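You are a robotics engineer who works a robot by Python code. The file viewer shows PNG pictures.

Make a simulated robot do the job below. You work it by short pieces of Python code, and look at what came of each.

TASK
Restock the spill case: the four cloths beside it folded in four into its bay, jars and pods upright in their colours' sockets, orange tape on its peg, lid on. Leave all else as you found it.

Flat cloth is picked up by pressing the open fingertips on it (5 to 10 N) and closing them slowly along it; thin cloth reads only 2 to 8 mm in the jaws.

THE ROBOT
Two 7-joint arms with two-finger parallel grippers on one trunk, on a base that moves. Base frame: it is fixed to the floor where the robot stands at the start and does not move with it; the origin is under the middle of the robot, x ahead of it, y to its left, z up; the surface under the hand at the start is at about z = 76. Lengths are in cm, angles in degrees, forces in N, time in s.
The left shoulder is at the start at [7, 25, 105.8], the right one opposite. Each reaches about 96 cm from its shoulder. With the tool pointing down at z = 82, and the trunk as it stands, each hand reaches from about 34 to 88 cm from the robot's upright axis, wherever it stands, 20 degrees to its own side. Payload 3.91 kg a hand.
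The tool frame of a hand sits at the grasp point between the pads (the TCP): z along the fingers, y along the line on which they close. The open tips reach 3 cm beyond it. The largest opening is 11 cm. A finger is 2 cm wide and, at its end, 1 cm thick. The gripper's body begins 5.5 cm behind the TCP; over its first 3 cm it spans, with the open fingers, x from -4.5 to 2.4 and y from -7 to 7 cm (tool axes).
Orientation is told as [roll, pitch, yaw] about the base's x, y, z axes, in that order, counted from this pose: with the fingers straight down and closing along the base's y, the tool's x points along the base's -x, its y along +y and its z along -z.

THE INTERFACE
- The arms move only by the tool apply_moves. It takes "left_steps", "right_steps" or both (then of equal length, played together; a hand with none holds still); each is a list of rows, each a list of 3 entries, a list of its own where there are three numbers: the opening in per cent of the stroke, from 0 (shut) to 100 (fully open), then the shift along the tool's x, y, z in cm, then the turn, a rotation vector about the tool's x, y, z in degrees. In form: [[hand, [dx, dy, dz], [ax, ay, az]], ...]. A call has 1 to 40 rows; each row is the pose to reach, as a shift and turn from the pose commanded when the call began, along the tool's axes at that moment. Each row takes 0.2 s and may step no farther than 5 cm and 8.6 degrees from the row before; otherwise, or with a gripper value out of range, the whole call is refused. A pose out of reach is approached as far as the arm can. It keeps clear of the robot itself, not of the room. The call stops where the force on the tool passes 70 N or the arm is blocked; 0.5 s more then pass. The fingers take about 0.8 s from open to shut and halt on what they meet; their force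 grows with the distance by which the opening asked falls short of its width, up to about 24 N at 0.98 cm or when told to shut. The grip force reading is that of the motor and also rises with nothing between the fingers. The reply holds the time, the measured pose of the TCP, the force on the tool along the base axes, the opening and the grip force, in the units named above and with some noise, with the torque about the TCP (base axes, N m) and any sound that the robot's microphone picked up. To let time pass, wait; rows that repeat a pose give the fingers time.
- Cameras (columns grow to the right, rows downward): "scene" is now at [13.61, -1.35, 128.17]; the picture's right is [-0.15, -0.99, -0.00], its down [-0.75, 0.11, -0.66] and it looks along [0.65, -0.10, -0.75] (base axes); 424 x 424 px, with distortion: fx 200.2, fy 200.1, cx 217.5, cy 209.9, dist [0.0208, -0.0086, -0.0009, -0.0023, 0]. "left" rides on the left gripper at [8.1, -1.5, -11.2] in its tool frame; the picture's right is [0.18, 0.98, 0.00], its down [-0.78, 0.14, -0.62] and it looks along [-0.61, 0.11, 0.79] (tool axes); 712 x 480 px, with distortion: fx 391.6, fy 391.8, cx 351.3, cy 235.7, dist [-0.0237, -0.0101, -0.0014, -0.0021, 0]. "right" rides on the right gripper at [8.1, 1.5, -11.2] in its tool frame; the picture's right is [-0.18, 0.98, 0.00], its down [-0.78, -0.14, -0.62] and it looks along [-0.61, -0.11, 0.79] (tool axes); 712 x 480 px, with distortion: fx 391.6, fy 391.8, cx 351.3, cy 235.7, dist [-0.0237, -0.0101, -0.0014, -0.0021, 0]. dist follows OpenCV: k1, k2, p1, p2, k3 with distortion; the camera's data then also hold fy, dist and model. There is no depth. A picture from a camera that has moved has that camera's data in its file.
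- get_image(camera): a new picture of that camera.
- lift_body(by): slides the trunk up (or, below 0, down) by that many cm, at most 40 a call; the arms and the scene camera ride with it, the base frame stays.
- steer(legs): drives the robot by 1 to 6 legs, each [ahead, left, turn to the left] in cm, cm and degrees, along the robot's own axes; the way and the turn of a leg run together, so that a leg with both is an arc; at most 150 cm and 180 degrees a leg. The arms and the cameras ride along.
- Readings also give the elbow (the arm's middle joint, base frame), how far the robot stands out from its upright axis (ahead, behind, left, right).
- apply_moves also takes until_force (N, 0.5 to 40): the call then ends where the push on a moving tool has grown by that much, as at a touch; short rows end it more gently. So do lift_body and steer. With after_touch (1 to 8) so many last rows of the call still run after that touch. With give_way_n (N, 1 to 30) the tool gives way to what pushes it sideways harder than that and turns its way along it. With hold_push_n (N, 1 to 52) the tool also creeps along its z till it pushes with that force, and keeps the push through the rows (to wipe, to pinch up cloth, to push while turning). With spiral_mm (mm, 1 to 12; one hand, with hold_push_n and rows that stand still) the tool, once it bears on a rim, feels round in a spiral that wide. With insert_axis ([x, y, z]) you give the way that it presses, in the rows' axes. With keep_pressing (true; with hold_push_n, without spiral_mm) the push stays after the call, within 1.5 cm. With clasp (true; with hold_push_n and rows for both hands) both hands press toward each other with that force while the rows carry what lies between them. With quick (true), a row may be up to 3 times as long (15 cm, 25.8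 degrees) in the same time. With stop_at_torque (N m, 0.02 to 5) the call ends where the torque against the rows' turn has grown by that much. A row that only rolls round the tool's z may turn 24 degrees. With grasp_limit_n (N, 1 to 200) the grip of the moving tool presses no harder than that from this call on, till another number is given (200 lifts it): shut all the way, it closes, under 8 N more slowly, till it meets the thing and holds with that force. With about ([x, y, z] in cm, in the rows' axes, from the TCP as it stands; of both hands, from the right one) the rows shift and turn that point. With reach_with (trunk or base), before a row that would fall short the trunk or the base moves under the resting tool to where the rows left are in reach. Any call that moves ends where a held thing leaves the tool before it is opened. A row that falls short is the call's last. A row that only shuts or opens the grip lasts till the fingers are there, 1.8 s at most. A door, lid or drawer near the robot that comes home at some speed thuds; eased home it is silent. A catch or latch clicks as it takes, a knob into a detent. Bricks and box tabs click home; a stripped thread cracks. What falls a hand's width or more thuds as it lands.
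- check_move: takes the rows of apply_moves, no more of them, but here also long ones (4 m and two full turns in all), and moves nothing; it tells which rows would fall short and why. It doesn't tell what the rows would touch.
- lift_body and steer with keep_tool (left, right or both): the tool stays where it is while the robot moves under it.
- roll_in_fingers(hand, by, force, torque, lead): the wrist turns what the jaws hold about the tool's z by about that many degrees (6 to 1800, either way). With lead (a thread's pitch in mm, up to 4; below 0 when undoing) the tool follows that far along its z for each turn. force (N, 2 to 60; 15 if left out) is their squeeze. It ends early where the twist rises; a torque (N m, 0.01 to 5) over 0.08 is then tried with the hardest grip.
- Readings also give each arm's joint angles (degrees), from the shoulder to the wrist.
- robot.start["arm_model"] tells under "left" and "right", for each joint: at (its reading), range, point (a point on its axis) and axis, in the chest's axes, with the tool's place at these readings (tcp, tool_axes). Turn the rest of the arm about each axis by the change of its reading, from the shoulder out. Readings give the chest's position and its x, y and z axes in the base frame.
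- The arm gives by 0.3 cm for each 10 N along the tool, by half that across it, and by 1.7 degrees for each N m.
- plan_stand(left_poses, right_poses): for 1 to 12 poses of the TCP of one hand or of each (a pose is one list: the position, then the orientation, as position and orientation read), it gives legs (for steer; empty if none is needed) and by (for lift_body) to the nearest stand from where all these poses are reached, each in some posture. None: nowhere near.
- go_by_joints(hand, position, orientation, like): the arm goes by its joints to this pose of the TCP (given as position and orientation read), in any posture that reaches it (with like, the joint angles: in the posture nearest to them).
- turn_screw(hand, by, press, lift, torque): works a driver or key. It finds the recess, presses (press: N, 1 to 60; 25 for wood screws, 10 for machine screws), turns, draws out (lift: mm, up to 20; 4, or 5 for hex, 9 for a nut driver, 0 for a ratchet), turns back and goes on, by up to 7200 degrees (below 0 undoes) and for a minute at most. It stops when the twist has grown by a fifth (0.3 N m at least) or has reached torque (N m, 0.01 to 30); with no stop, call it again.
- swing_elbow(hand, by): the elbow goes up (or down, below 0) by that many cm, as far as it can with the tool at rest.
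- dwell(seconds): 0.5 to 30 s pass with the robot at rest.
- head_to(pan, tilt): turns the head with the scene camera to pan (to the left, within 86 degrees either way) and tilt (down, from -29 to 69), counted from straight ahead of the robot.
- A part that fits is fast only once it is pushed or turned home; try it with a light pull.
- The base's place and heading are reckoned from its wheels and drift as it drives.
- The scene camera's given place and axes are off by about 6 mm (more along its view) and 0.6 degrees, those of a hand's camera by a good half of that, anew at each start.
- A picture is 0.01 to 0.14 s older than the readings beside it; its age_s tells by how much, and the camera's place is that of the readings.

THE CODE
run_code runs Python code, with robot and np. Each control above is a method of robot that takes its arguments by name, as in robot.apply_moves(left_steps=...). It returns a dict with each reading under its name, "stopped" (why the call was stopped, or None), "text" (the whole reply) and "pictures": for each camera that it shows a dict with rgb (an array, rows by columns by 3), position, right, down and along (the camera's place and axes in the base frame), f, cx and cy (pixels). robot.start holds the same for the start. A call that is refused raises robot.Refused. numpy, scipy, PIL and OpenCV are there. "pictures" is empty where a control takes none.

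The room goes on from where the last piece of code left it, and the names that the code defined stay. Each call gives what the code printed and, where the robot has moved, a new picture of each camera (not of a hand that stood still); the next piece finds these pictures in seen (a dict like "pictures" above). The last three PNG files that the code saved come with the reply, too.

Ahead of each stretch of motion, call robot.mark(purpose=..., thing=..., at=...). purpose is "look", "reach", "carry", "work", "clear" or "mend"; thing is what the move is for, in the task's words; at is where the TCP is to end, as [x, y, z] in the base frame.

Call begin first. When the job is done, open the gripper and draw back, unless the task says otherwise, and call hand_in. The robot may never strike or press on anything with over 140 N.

Request:
begin()

```text
The code runs in /workdir/runs/start0.
t: 0.0
left_position: [67.71, 14.62, 103.03]
left_orientation: [0.3, 0.5, 0.0]
left_contact_force: [0.0, 0.0, 0.0]
left_moment: [0.0, 0.0, 0.0]
left_grip_width: 11.01
left_grip_force: 0.1
left_joint angles: [90.2, 23.4, -64.1, 75.2, 83.2, -115.5, 50.3]
left_elbow: [44.4, 39.21, 106.79]
right_position: [44.1, -37.6, 95.8]
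right_orientation: [0.0, 0.2, -0.1]
right_contact_force: [0.0, 0.0, 0.0]
right_moment: [0.0, 0.0, 0.0]
right_grip_width: 11.01
right_grip_force: 0.1
right_joint angles: [58.4, 69.2, -36.8, 123.8, -86.2, 115.3, -129.5]
right_elbow: [20.88, -62.0, 99.1]
trunk travel left (down, up): [-49.3, 44.7]
robot x, y, heading: [-0.23, -0.11, -0.1]
stands out: [74.0, 29.0, 48.0, 70.0]
chest position: [0.4, -0.1, 105.76]
chest axes: [[1.0, 0.0, -0.0039], [0.0, 1.0, 0.001], [0.0039, -0.001, 1.0]]
head pan, tilt: [-8.6, 48.7]
at 0 s; pictures: scene, right, left
```

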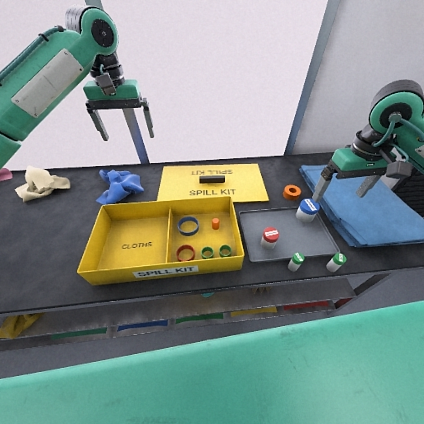

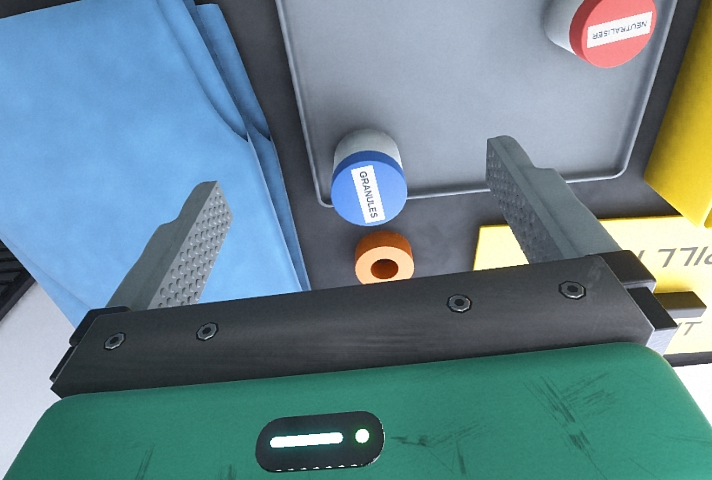

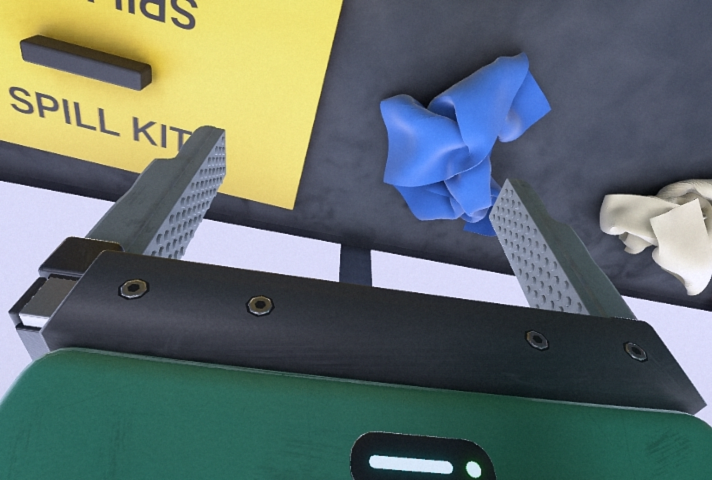

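```python
import numpy as np, cv2, json, os
from PIL import Image
print(os.getcwd())
S=robot.start
print(S.keys())
for k,v in S.items():
    if k not in('pictures',): print(k, str(v)[:1500])
for c,p in S['pictures'].items():
    print(c,{k:(v if k!='rgb' else v.shape) for k,v in p.items()})
im=S['pictures']['scene']['rgb']
Image.fromarray(im).resize((1272,1272),Image.LANCZOS).save('s0.png')
print([m for m in dir(robot) if not m.startswith('_')])
```

```text
/workdir/runs/start0
dict_keys(['stopped', 'text', 't', 'left_position', 'left_orientation', 'left_contact_force', 'left_moment', 'left_grip_width', 'left_grip_force', 'left_joint angles', 'left_elbow', 'right_position', 'right_orientation', 'right_contact_force', 'right_moment', 'right_grip_width', 'right_grip_force', 'right_joint angles', 'right_elbow', 'trunk travel left (down, up)', 'robot x, y, heading', 'stands out', 'chest position', 'chest axes', 'head pan, tilt', 'pictures', 'arm_model'])
stopped None
text t: 0.0
left_position: [67.71, 14.62, 103.03]
left_orientation: [0.3, 0.5, 0.0]
left_contact_force: [0.0, 0.0, 0.0]
left_moment: [0.0, 0.0, 0.0]
left_grip_width: 11.01
left_grip_force: 0.1
left_joint angles: [90.2, 23.4, -64.1, 75.2, 83.2, -115.5, 50.3]
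left_elbow: [44.4, 39.21, 106.79]
right_position: [44.1, -37.6, 95.8]
right_orientation: [0.0, 0.2, -0.1]
right_contact_force: [0.0, 0.0, 0.0]
right_moment: [0.0, 0.0, 0.0]
right_grip_width: 11.01
right_grip_force: 0.1
right_joint angles: [58.4, 69.2, -36.8, 123.8, -86.2, 115.3, -129.5]
right_elbow: [20.88, -62.0, 99.1]
trunk travel left (down, up): [-49.3, 44.7]
robot x, y, heading: [-0.23, -0.11, -0.1]
stands out: [74.0, 29.0, 48.0, 70.0]
chest position: [0.4, -0.1, 105.76]
chest axes: [[1.0, 0.0, -0.0039], [0.0, 1.0, 0.001], [0.0039, -0.001, 1.0]]
head pan, tilt: [-8.6, 48.7]
t 0.0
left_position [67.71, 14.62, 103.03]
left_orientation [0.3, 0.5, 0.0]
left_contact_force [0.0, 0.0, 0.0]
left_moment [0.0, 0.0, 0.0]
left_grip_width 11.01
left_grip_force 0.1
left_joint angles [90.2, 23.4, -64.1, 75.2, 83.2, -115.5, 50.3]
left_elbow [44.4, 39.21, 106.79]
right_position [44.1, -37.6, 95.8]
right_orientation [0.0, 0.2, -0.1]
right_contact_force [0.0, 0.0, 0.0]
right_moment [0.0, 0.0, 0.0]
right_grip_width 11.01
right_grip_force 0.1
right_joint angles [58.4, 69.2, -36.8, 123.8, -86.2, 115.3, -129.5]
right_elbow [20.88, -62.0, 99.1]
trunk travel left (down, up) [-49.3, 44.7]
robot x, y, heading [-0.23, -0.11, -0.1]
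stands out [74.0, 29.0, 48.0, 70.0]
chest position [0.4, -0.1, 105.76]
chest axes [[1.0, 0.0, -0.0039], [0.0, 1.0, 0.001], [0.0039, -0.001, 1.0]]
head pan, tilt [-8.6, 48.7]
arm_model {'left': {'at': [90.23, 23.41, -64.12, 75.2, 83.21, -115.48, 50.3], 'range': [[-66.0, 170.0], [-23.0, 147.0], [-147.0, 147.0], [2.0, 144.0], [-164.0, 164.0], [-115.0, 115.0], [-172.0, 172.0]], 'point': [[6.59, 17.55, 0.04], [6.59, 25.11, 0.03], [17.6, 29.88, 0.11], [44.01, 39.35, 1.18], [52.43, 32.29, 6.03], [66.94, 14.77, 16.78], [66.93, 14.79, 11.28]], 'axis': [[0.0, -1.0, 0.001], [-0.0078, 0.001, 1.0], [-0.9177, -0.3973, -0.0067], [0.1804, -0.4014, -0.898], [-0.5767, 0.6964, -0.4272], [-0.7698, -0.6382, -0.0011], [0.0013, -0.0033, 1.0]], 'slides': [False, False, False, False, False, False, False], 'tcp': [66.91, 14.84, -2.22], 'tool_axes': [[-1.0, 0.0006, 0.0013], [0.0006, 1.0, 0.0033], [-0.0013, 0.0033, -1.0]]}, 'right': {'at': [58.42, 69.18, -36.83, 123.84, -86.18, 115.3, -129.5], 'range': [[-66.0, 170.0], [-23.0, 147.0], [-147.0, 147.0], [2.0, 144.0], [-164.0, 164.0], [-115.0, 115.0], [-172.0, 172.0]], 'point': [[6.59, -17.33, 0.08], [6.59, -24.89, 0.08], [10.23, -36.11, -2.12], [20.52, -61.86, -6.49], [28.83, -54.91, -1.3], [43.28, -37.35, 9.47], [43.3, -37.37, 3.97]], 'axis': [[0.0, -1.0, 0.001], [-0.5203, -0.0009, -0.854], [0.3036, -0.9349, -0.184], [-0.3269, -0.2836, 0.9015], [0.5744, 0.6979, 0.4278], [-0.7706, 0.6373, -0.0051], [0.0042, -0.0028, -1.0]], 'slides': [False, False, False, False, False, False, False], 'tcp': [43.36, -37.41, -9.53], 'tool_axes': [[-1.0, 0.0016, -0.0043], [0.0016, 1.0, -0.0028], [0.0042, -0.0028, -1.0]]}}
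scene {'position': array([ 13.61,  -1.35, 128.17]), 'right': array([-1.489e-01, -9.889e-01, -4.000e-04]), 'down': array([-0.7457,  0.1125, -0.6567]), 'along': array([ 0.6494, -0.0974, -0.7542]), 'f': 200.2, 'cx': 217.5, 'cy': 209.9, 'fy': 200.1, 'dist': array([ 0.0208, -0.0086, -0.0009, -0.0023,  0.    ]), 'model': 'radial', 'age_s': 0.04, 'rgb': (424, 424, 3)}
right {'position': array([ 36.  , -36.06, 107.02]), 'right': array([ 1.787e-01,  9.839e-01, -9.000e-04]), 'down': array([ 0.7776, -0.1406,  0.6128]), 'along': array([ 0.6028, -0.1102, -0.7902]), 'f': 391.6, 'cx': 351.3, 'cy': 235.7, 'fy': 391.8, 'dist': array([-0.0237, -0.0101, -0.0014, -0.0021,  0.    ]), 'model': 'radial', 'age_s': 0.019, 'rgb': (480, 712, 3)}
left {'position': array([ 59.75,  13.13, 114.26]), 'right': array([-0.1785,  0.9839,  0.0073]), 'down': array([0.781 , 0.1372, 0.6092]), 'along': array([ 0.5985,  0.1145, -0.7929]), 'f': 391.6, 'cx': 351.3, 'cy': 235.7, 'fy': 391.8, 'dist': array([-0.0237, -0.0101, -0.0014, -0.0021,  0.    ]), 'model': 'radial', 'age_s': 0.047, 'rgb': (480, 712, 3)}
['Refused', 'start']
at 0 s; pictures: s0.png
```

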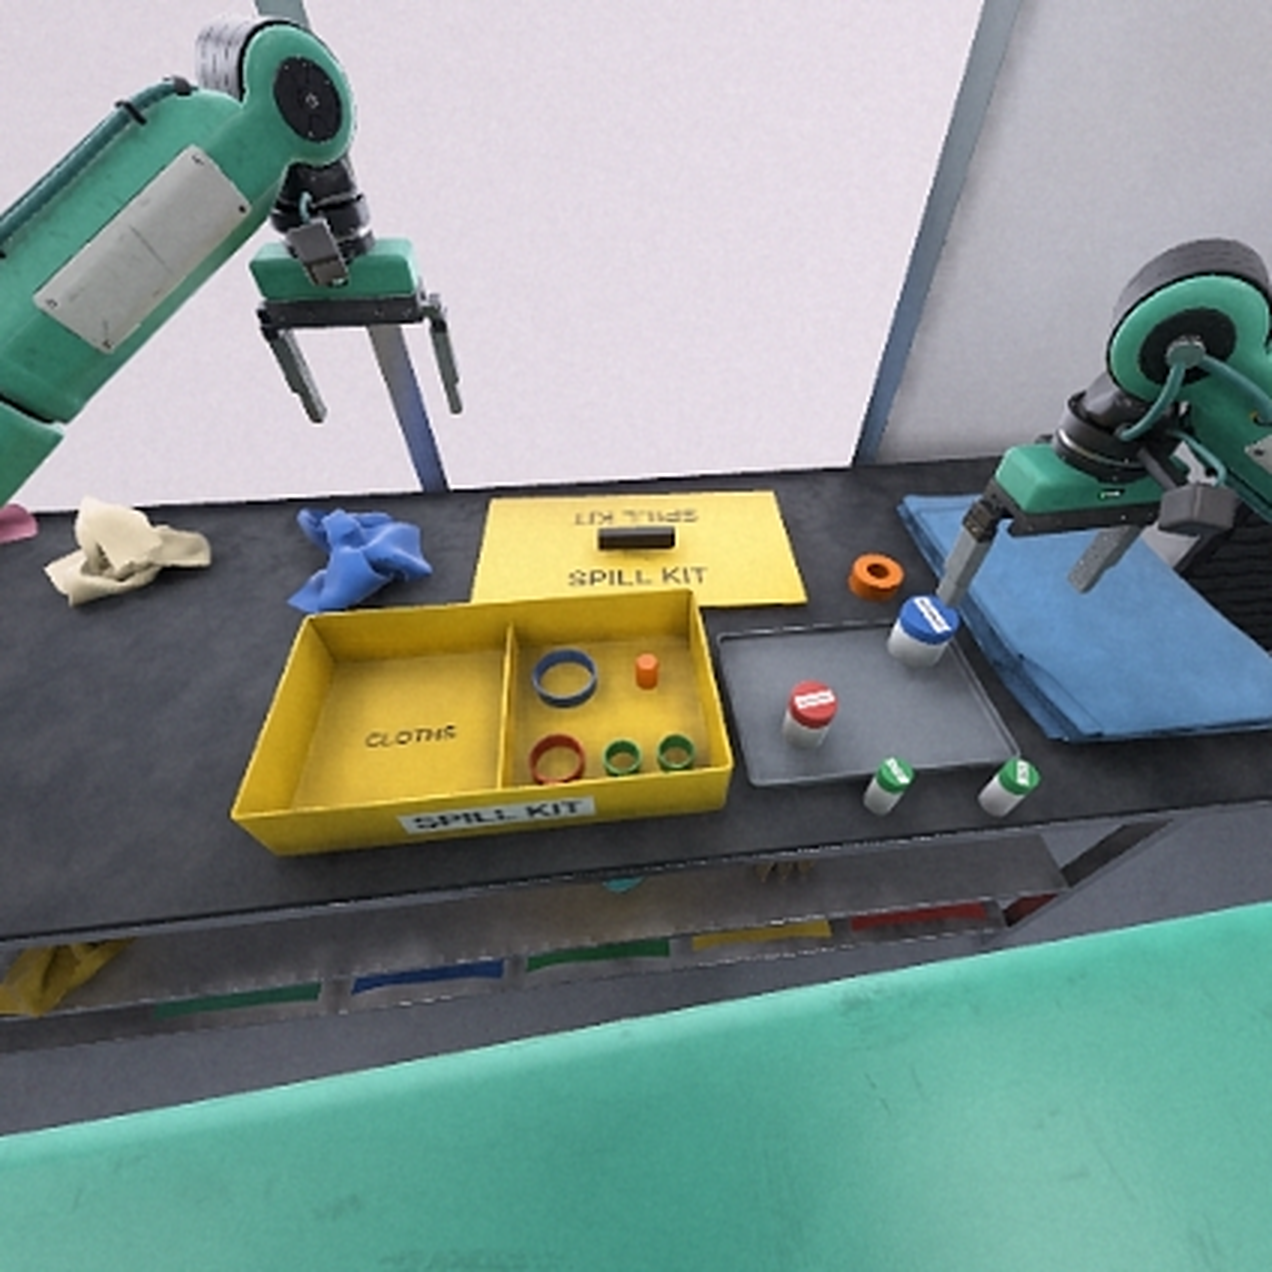

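```python
from scipy.spatial.transform import Rotation as Rot, Slerp
import time, pickle
R0=np.array([[-1,0,0],[0,1,0],[0,0,-1.]])
def ori2R(o): return Rot.from_euler('xyz',o,degrees=True).as_matrix()@R0
def R2ori(R): return Rot.from_matrix(R@R0.T).as_euler('xyz',degrees=True)
def Kof(p): return np.array([[p['f'],0,p['cx']],[0,p.get('fy',p['f']),p['cy']],[0,0,1.]])
def Rof(p):
    M=np.array([p['right'],p['down'],p['along']],float).T
    U,_,Vt=np.linalg.svd(M); return U@Vt
def ray(p,uv):
    uv=np.array(uv,float).reshape(-1,1,2)
    n=cv2.undistortPoints(uv,Kof(p),np.array(p['dist'],float)).reshape(-1,2)
    d=np.c_[n,np.ones(len(n))]@Rof(p).T
    return d/np.linalg.norm(d,axis=1,keepdims=True)
def onz(p,uv,z):
    d=ray(p,uv); o=np.array(p['position'],float)
    r=o+d*((z-o[2])/d[:,2])[:,None]
    return r[0] if len(r)==1 else r
def proj(p,P):
    P=np.array(P,float).reshape(-1,3)
    c=(P-np.array(p['position']))@Rof(p)
    uv,_=cv2.projectPoints(c,np.zeros(3),np.zeros(3),Kof(p),np.array(p['dist'],float))
    uv=uv.reshape(-1,2)
    return uv[0] if len(uv)==1 else uv
def tri(obs):
    A=np.zeros((3,3));b=np.zeros(3)
    L=[]
    for p,uv in obs:
        d=ray(p,uv)[0];o=np.array(p['position'],float);M=np.eye(3)-np.outer(d,d);A+=M;b+=M@o;L.append((M,o))
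    X=np.linalg.solve(A,b)
    return X,[float(np.linalg.norm(M@(X-o))) for M,o in L]
def crop(p,box,s,name,grid=20):
    im=p['rgb'] if isinstance(p,dict) else p
    x0,y0,x1,y1=[int(v) for v in box]
    x0=max(x0,0);y0=max(y0,0);x1=min(x1,im.shape[1]);y1=min(y1,im.shape[0])
    c=cv2.resize(im[y0:y1,x0:x1],None,fx=s,fy=s,interpolation=cv2.INTER_CUBIC).copy()
    if grid:
        for x in range((x0//grid+1)*grid,x1,grid):
            X=int((x-x0+.5)*s);cv2.line(c,(X,0),(X,8),(255,255,0),1);cv2.putText(c,str(x),(X-12,20),0,.4,(255,255,0),1)
        for y in range((y0//grid+1)*grid,y1,grid):
            Y=int((y-y0+.5)*s);cv2.line(c,(0,Y),(8,Y),(255,255,0),1);cv2.putText(c,str(y),(10,Y+4),0,.4,(255,255,0),1)
    if name: Image.fromarray(c).save(name)
    return c
def ortho(p,xr,yr,z,s=15,name=None,grid=5,marks=None):
    # top view: up = +x, left = +y
    xs=np.arange(xr[1],xr[0],-1/s);ys=np.arange(yr[1],yr[0],-1/s)
    Y,X=np.meshgrid(ys,xs)
    P=np.c_[X.ravel(),Y.ravel(),np.full(X.size,z)]
    c=(P-np.array(p['position']))@Rof(p)
    zz=np.maximum(c[:,2],1e-3);x=c[:,0]/zz;y=c[:,1]/zz;r2=x*x+y*y
    k1,k2,p1,p2,k3=p['dist']
    f=1+k1*r2+k2*r2*r2
    xd=x*f+2*p1*x*y+p2*(r2+2*x*x);yd=y*f+p1*(r2+2*y*y)+2*p2*x*y
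    u=p['f']*xd+p['cx'];v=p['fy']*yd+p['cy']
    bad=(c[:,2]<=0)|(r2>3)
    u[bad]=-10;v[bad]=-10
    o=cv2.remap(p['rgb'],u.reshape(X.shape).astype('f4'),v.reshape(X.shape).astype('f4'),cv2.INTER_CUBIC)
    if name:
        q=o.copy()
        if grid:
            for xx in np.arange(np.ceil(xr[0]/grid)*grid,xr[1],grid):
                r=int((xr[1]-xx)*s);cv2.putText(q,'%d'%xx,(2,r+4),0,.45,(255,255,0),1)
                for yy in np.arange(np.ceil(yr[0]/grid)*grid,yr[1],grid):
                    cc=int((yr[1]-yy)*s);cv2.drawMarker(q,(cc,r),(255,255,0),cv2.MARKER_CROSS,5,1)
            for yy in np.arange(np.ceil(yr[0]/grid)*grid,yr[1],grid):
                cc=int((yr[1]-yy)*s);cv2.putText(q,'%d'%yy,(cc-10,12),0,.45,(255,255,0),1)
        for m in (marks or []):
            cv2.circle(q,(int((yr[1]-m[1])*s),int((xr[1]-m[0])*s)),5,(255,0,0),1)
        Image.fromarray(q).save(name)
    return o
np.set_printoptions(precision=2,suppress=True,linewidth=160)
P0=S['pictures']
robot.mark(purpose='look',thing='the four cloths',at=[67.7,14.6,103.0])
r=robot.head_to(pan=38,tilt=45)
print(r['text'])
p=r['pictures'].get('scene') or robot.get_image(camera='scene')['pictures']['scene']
PL0=p
Image.fromarray(p['rgb']).resize((1272,1272),Image.LANCZOS).save('s1.png')
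```

```text
t: 1.5
left_position: [67.75, 14.63, 103.04]
left_orientation: [0.4, 0.6, 0.0]
left_contact_force: [-0.1, 0.1, 0.0]
left_moment: [-0.01, -0.01, 0.0]
left_grip_width: 11.01
left_grip_force: 0.0
left_joint angles: [90.3, 23.3, -64.2, 75.0, 83.2, -115.5, 50.2]
left_elbow: [44.39, 39.19, 106.89]
right_position: [44.12, -37.58, 95.78]
right_orientation: [0.0, 0.3, -0.1]
right_contact_force: [0.1, 0.1, 0.0]
right_moment: [-0.01, 0.01, 0.0]
right_grip_width: 11.01
right_grip_force: 0.0
right_joint angles: [58.4, 69.1, -36.8, 123.8, -86.2, 115.3, -129.5]
right_elbow: [20.89, -61.91, 99.1]
trunk travel left (down, up): [-49.3, 44.7]
robot x, y, heading: [-0.23, -0.11, -0.1]
stands out: [74.0, 29.0, 48.0, 70.0]
chest position: [0.4, -0.1, 105.76]
chest axes: [[1.0, 0.0, -0.0038], [0.0, 1.0, 0.001], [0.0038, -0.001, 1.0]]
head pan, tilt: [37.9, 45.0]
at 2 s; pictures: scene, s1.png
```

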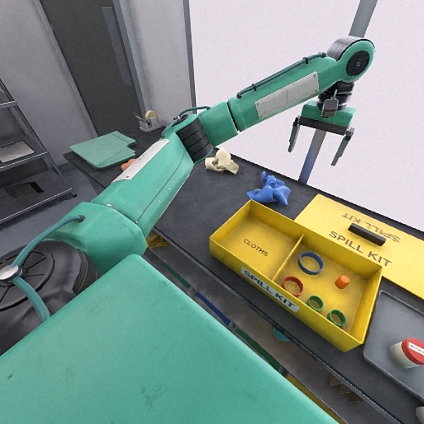

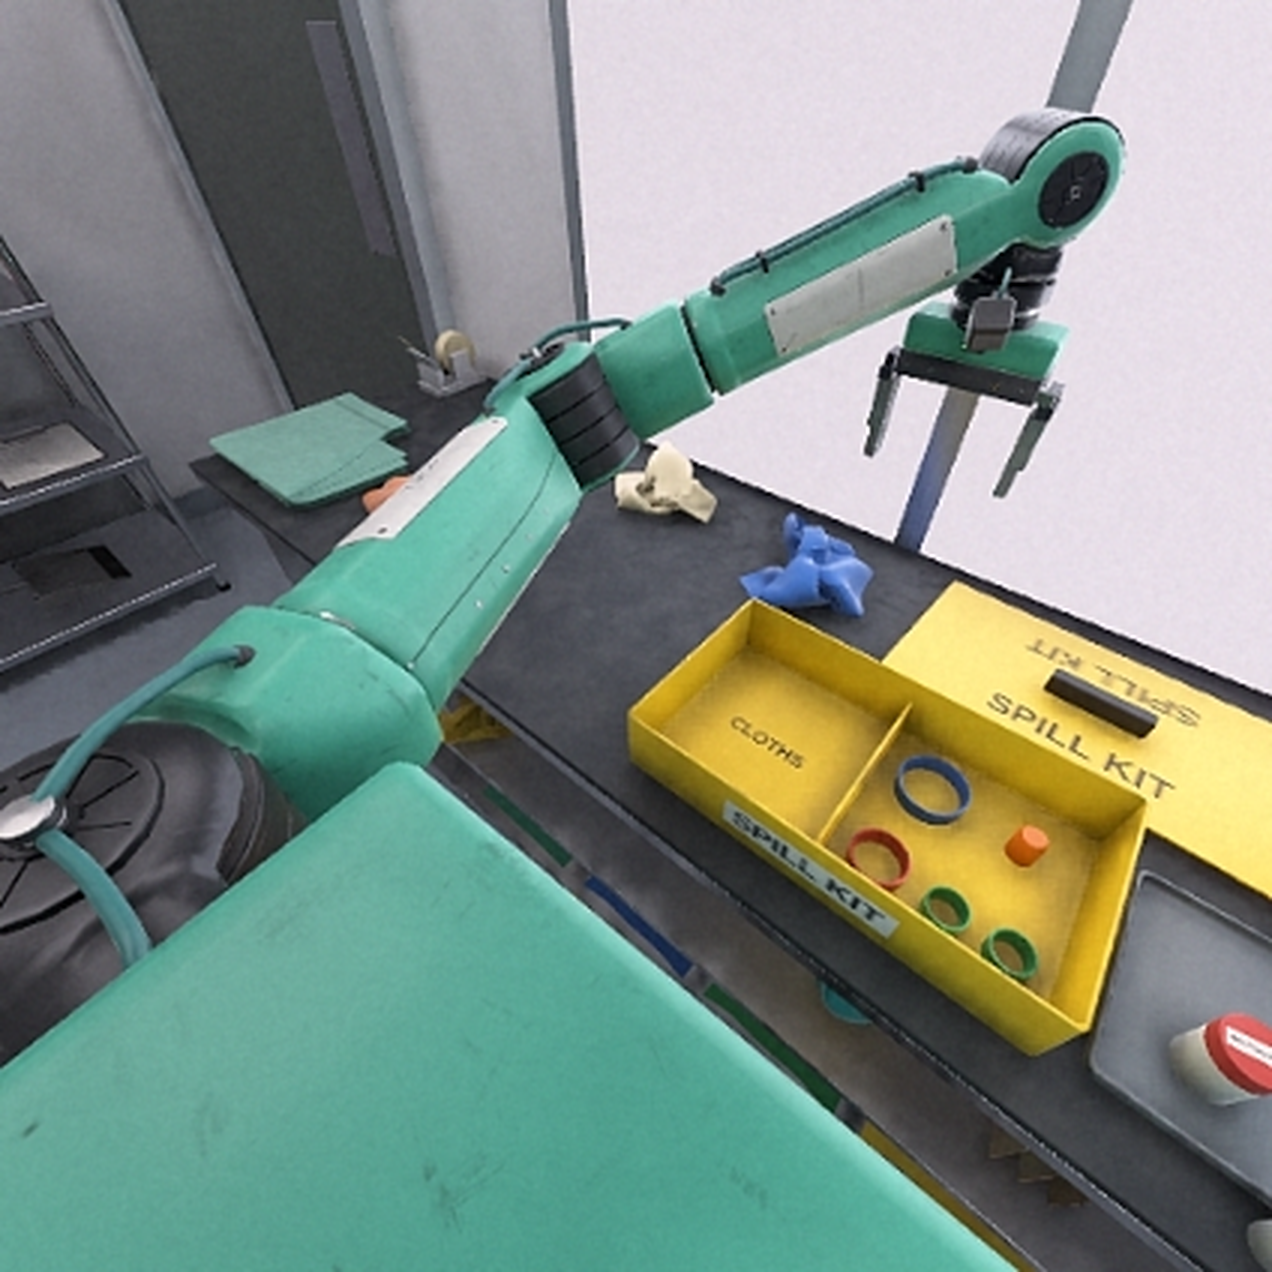

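```python
ortho(P0['scene'],(20,95),(-80,70),76,s=8,name='o0.png',grid=10)
ortho(PL0,(20,95),(-30,150),76,s=7,name='o1.png',grid=10)
crop(P0['scene'],(70,150,360,300),5,'c0.png')
```

```text
at 2 s; pictures: o0.png, o1.png, c0.png
```

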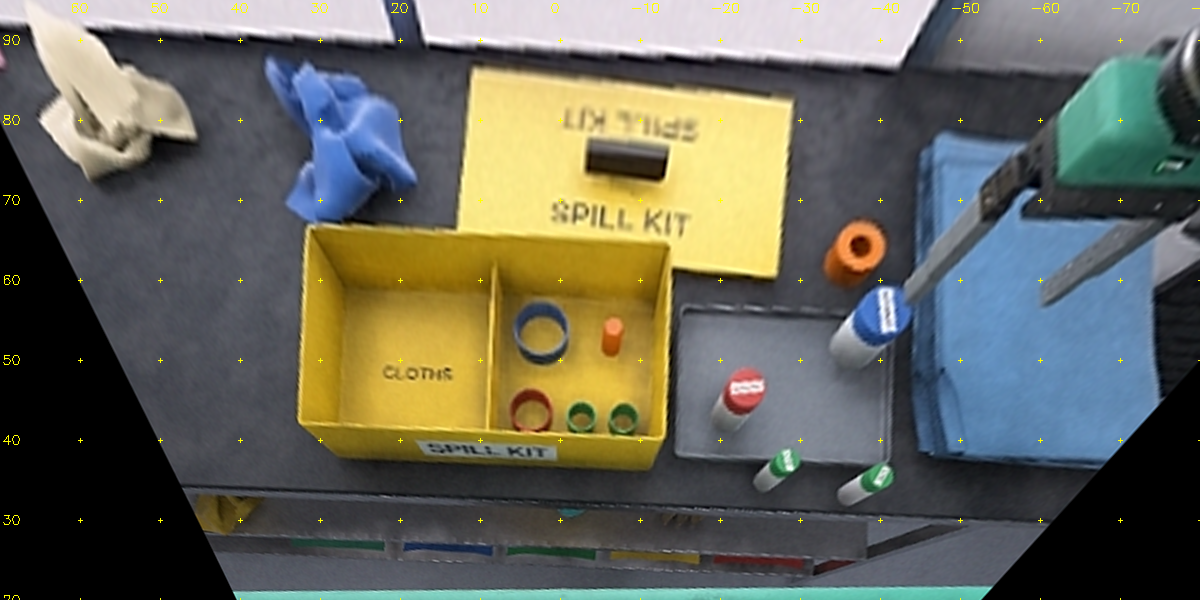

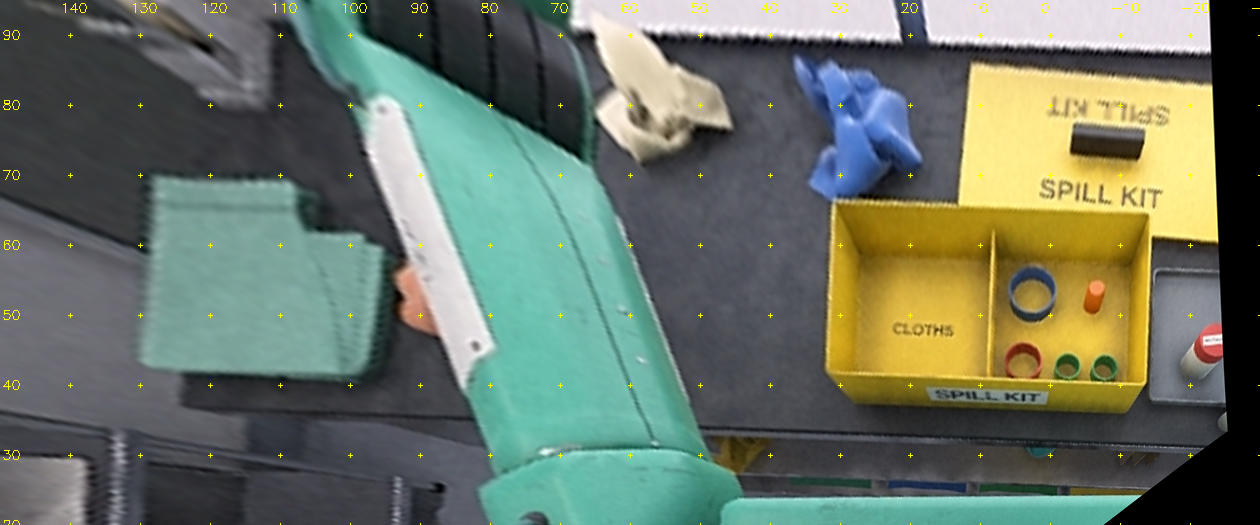

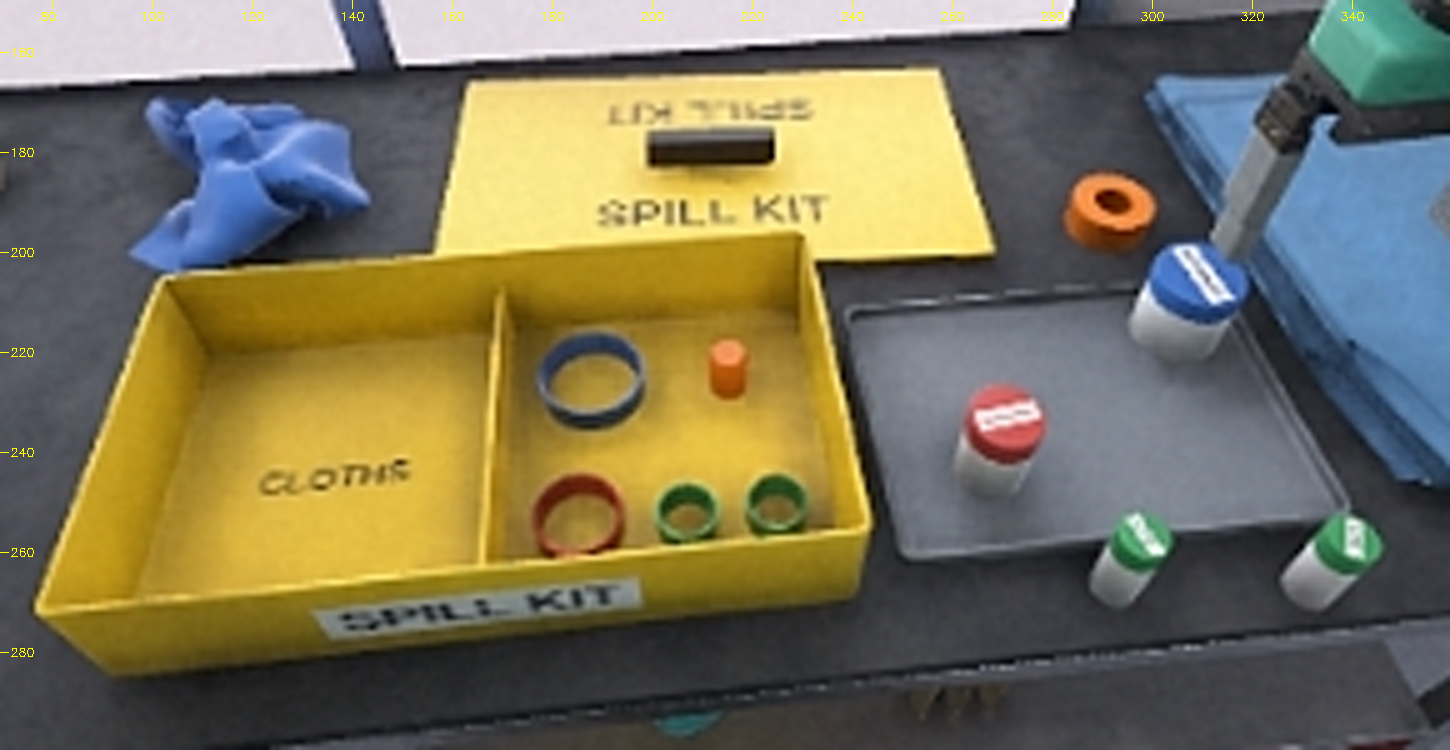

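```python
ST={}
def upd(r):
    for k,v in r.items():
        if k not in('pictures','text'): ST[k]=v
    if r.get('pictures'): PIC.update(r['pictures'])
    return r
PIC={}
upd(r)
def brief(r):
    s='t %.1f stop=%s'%(r['t'],r['stopped'])
    for h in('left','right'):
        if h+'_position' in r:
            s+='\n %s p%s o%s F%s w%.2f gf%.1f j%s'%(h[0],r[h+'_position'],r[h+'_orientation'],r[h+'_contact_force'],r[h+'_grip_width'],r[h+'_grip_force'],r.get(h+'_joint angles'))
    known=('t:','left_','right_','trunk travel','robot x','stands out','chest','head pan')
    ex=[l for l in r['text'].split('\n') if not l.startswith(known)]
    if ex: s+='\n '+' | '.join(ex)
    print(s)
def snap(*cams):
    out=[]
    for c in cams:
        r=robot.get_image(camera=c); upd(r); out.append(r['pictures'][c])
    return out[0] if len(out)==1 else out
robot.mark(purpose='reach',thing='the four cloths',at=[67.7,66.6,103.0])
r=upd(robot.steer(legs=[[0,52,0]])); brief(r)
r=upd(robot.head_to(pan=0,tilt=50)); print(r['text'])
sc,lc,rc=snap('scene','left','right')
P1=dict(scene=sc,left=lc,right=rc)
Image.fromarray(sc['rgb']).resize((1272,1272),Image.LANCZOS).save('s1.png')
ortho(sc,(25,95),(-10,120),76,s=10,name='o1.png',grid=10)
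```

```text
t 4.7 stop=None
 l p[67.82, 65.74, 103.04] o[0.4, 0.6, -0.4] F[-0.1, 0.1, -0.1] w11.01 gf0.0 j[90.2, 23.4, -64.1, 75.2, 83.2, -115.5, 50.3]
 r p[43.92, 13.69, 95.76] o[0.0, 0.2, -0.5] F[0.0, -0.1, -0.2] w11.01 gf0.1 j[58.4, 69.1, -36.9, 123.8, -86.2, 115.3, -129.5]
t: 6.1
left_position: [67.84, 65.8, 103.01]
left_orientation: [0.4, 0.6, -0.4]
left_contact_force: [0.0, 0.2, -0.2]
left_moment: [-0.03, 0.0, 0.0]
left_grip_width: 11.01
left_grip_force: 0.0
left_joint angles: [90.2, 23.4, -64.1, 75.2, 83.2, -115.6, 50.3]
left_elbow: [44.7, 90.53, 106.8]
right_position: [43.92, 13.74, 95.79]
right_orientation: [0.0, 0.3, -0.5]
right_contact_force: [-0.1, 0.2, -0.3]
right_moment: [-0.03, -0.01, 0.0]
right_grip_width: 11.01
right_grip_force: 0.0
right_joint angles: [58.4, 69.1, -36.8, 123.8, -86.2, 115.3, -129.5]
right_elbow: [20.59, -10.51, 99.1]
trunk travel left (down, up): [-49.3, 44.7]
robot x, y, heading: [0.17, 51.49, -0.4]
stands out: [74.0, 29.0, 48.0, 70.0]
chest position: [0.46, 51.5, 105.78]
chest axes: [[1.0, -0.0068, -0.0039], [0.0068, 1.0, 0.001], [0.0038, -0.001, 1.0]]
head pan, tilt: [0.0, 49.9]
at 6 s; pictures: scene, right, left, s1.png, o1.png
```

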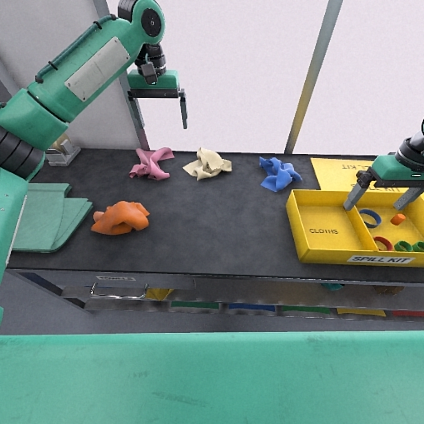

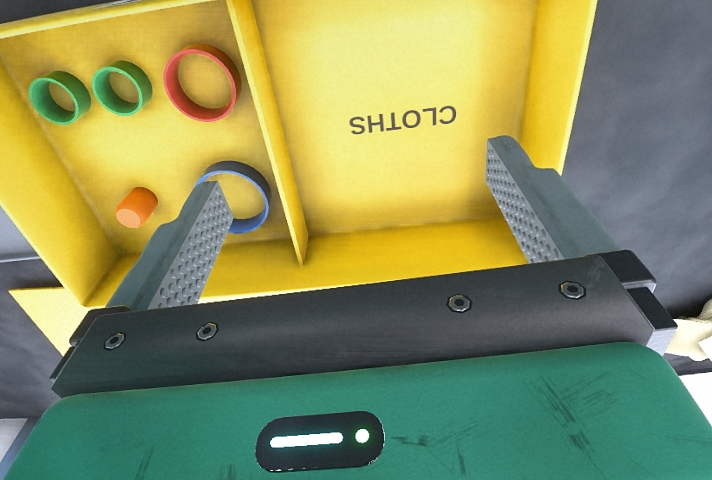

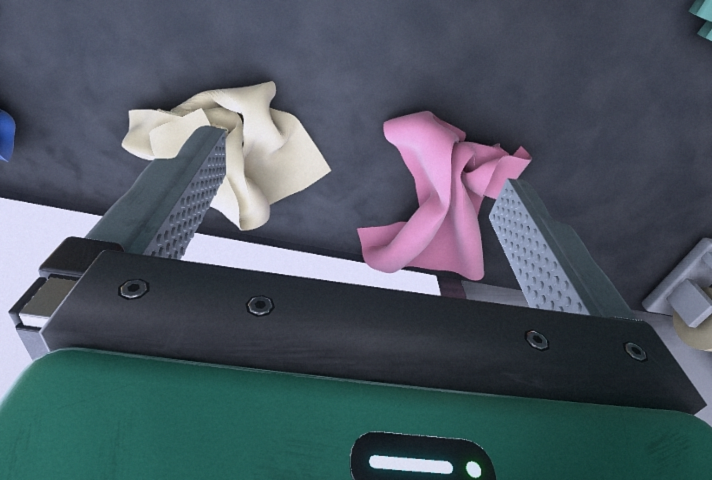

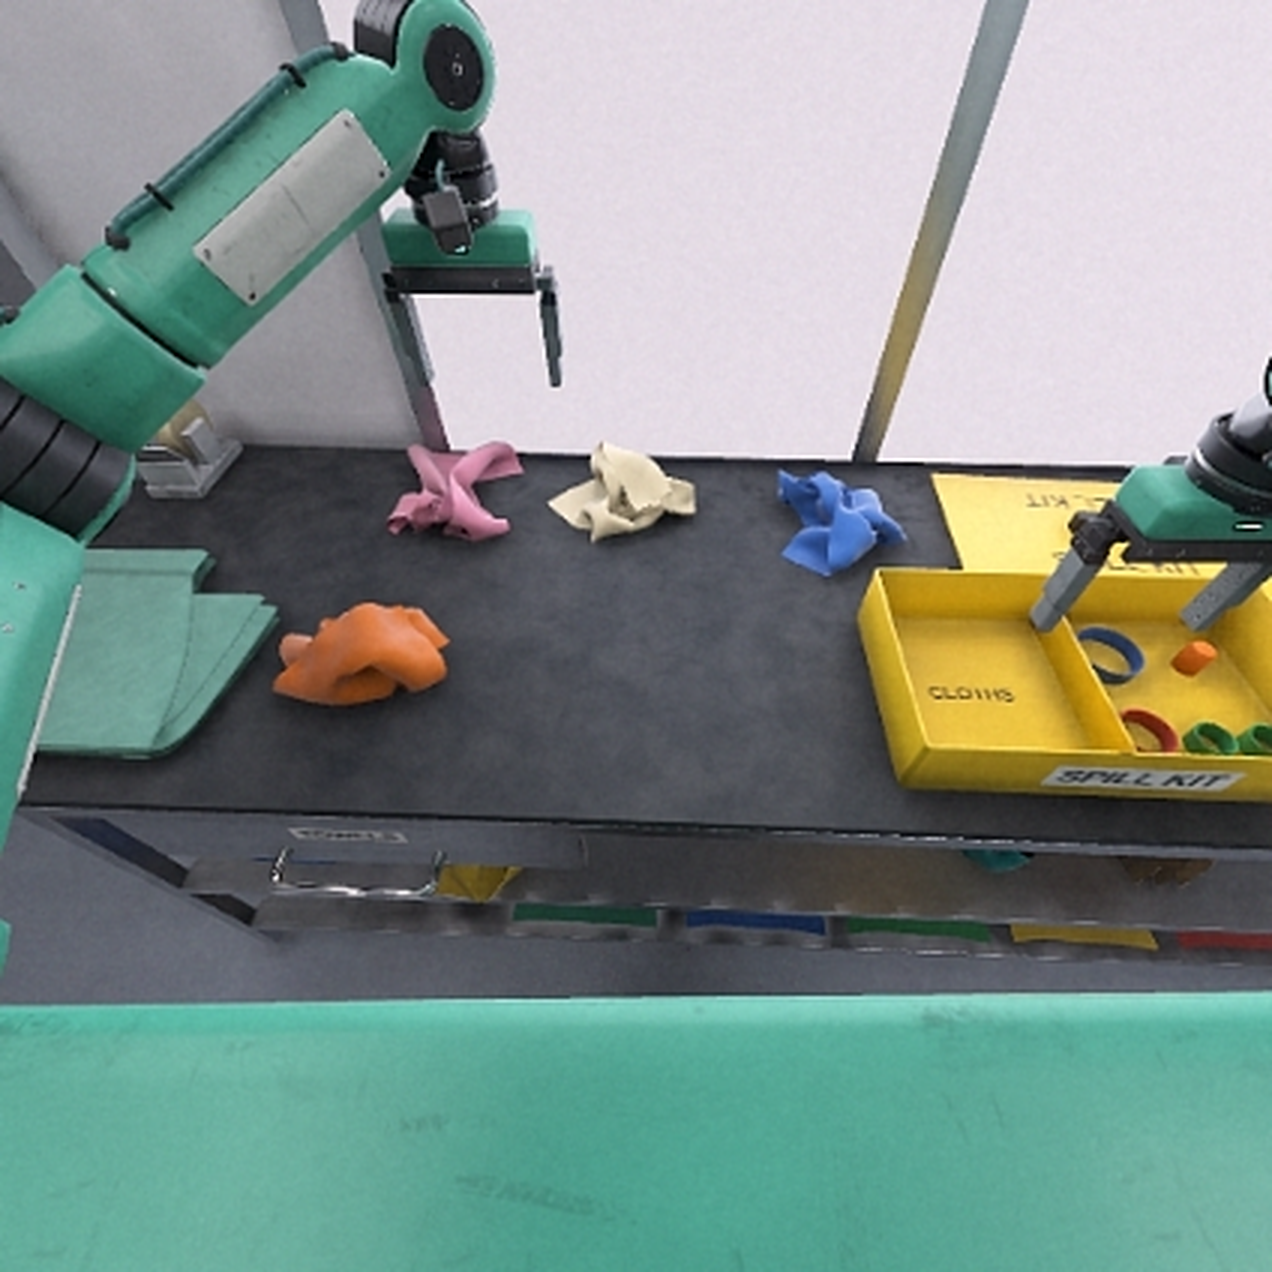

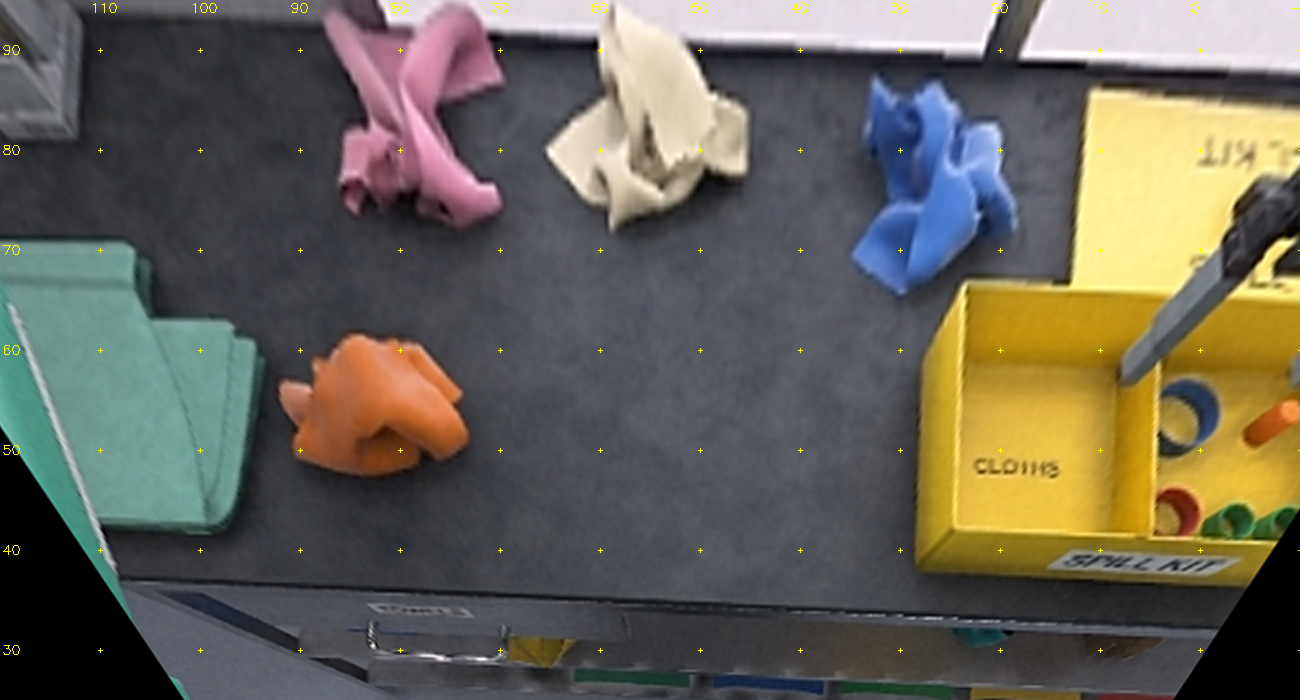

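```python
crop(P1['left'],(105,60,345,245),5,'a.png')
crop(P1['left'],(340,95,550,295),5,'b.png')
crop(P1['scene'],(80,135,320,245),6,'c.png')
```

```text
at 6 s; pictures: a.png, b.png, c.png
```

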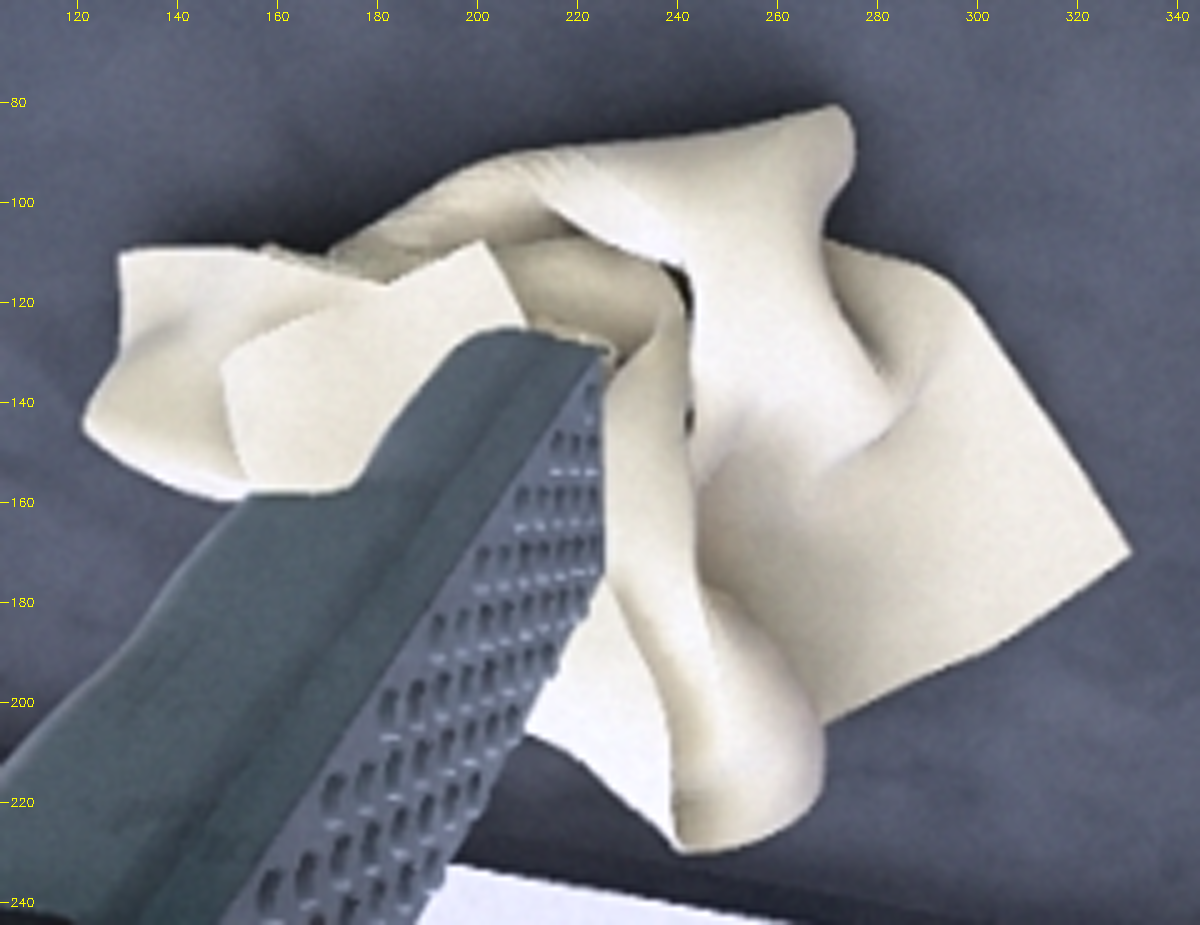

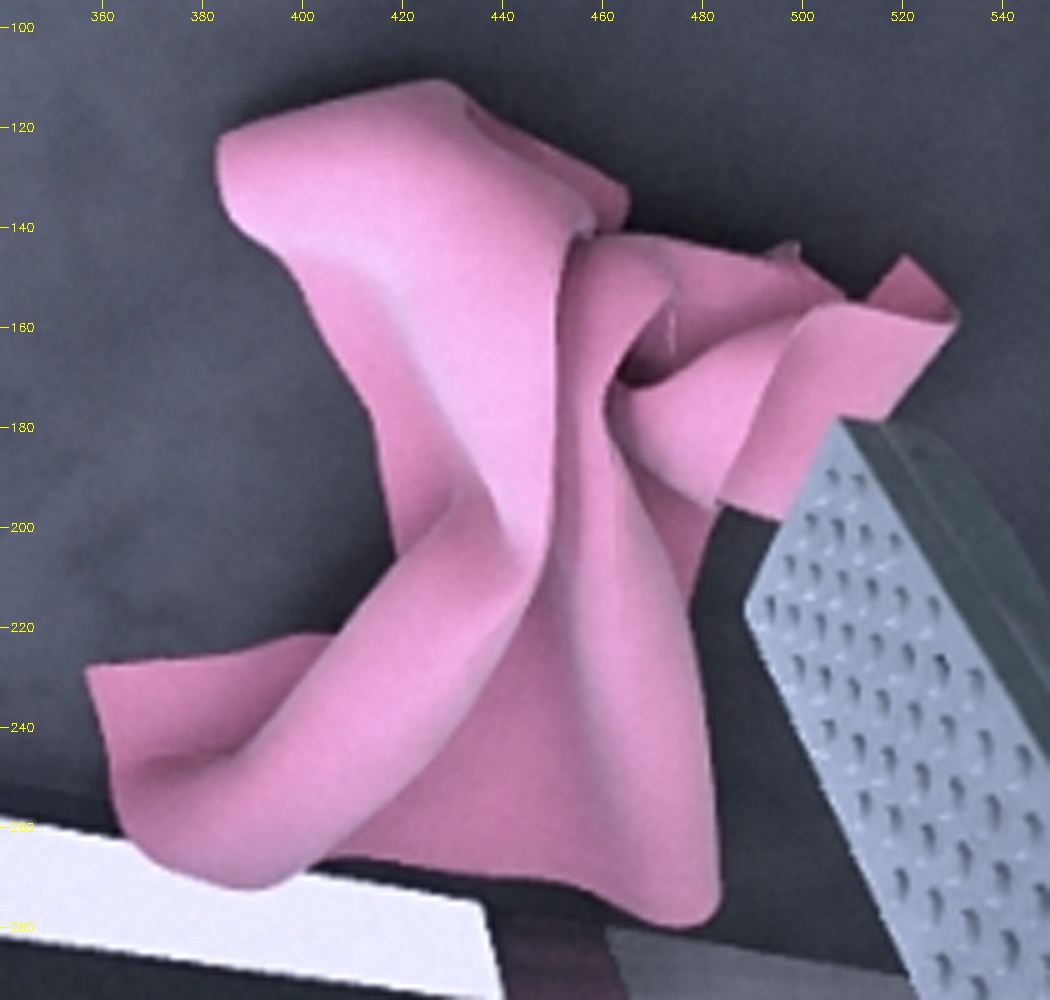

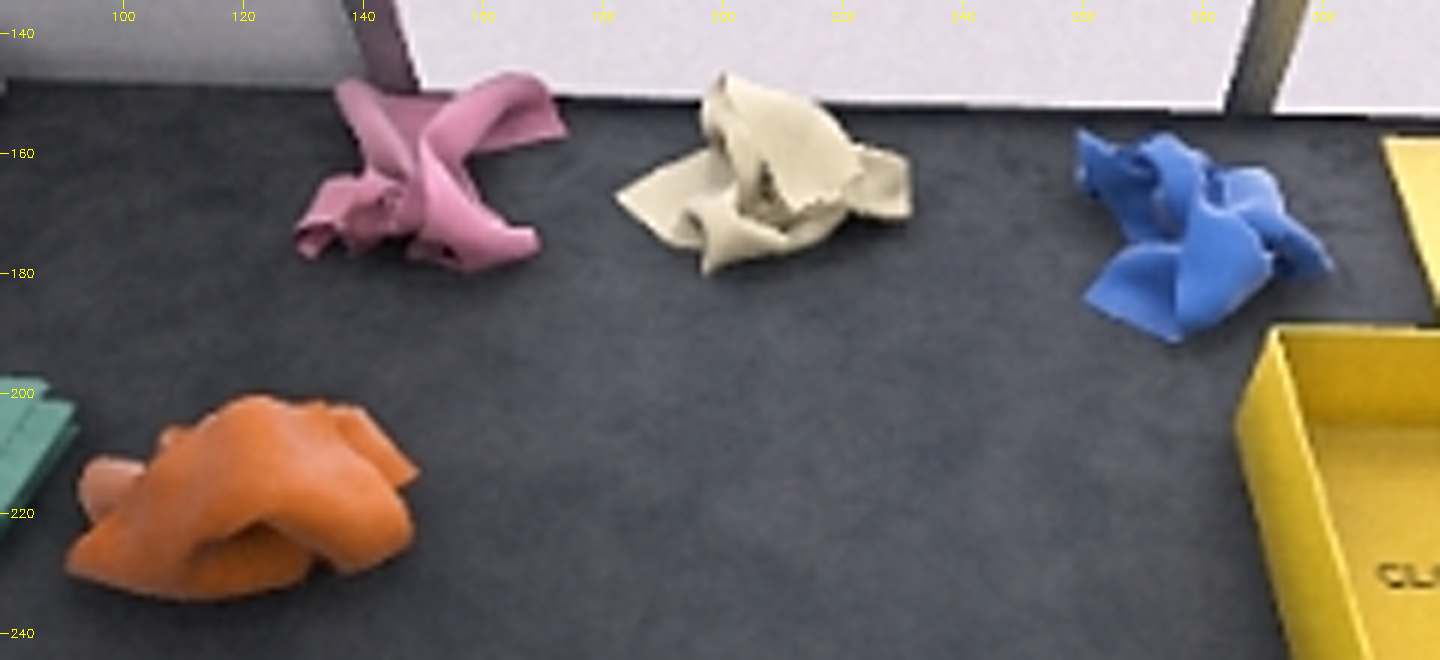

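```python
crop(P0['left'],(365,40,570,250),5,'a2.png')
crop(P0['left'],(585,160,712,310),6,'b2.png')
```

```text
at 6 s; pictures: a2.png, b2.png
```

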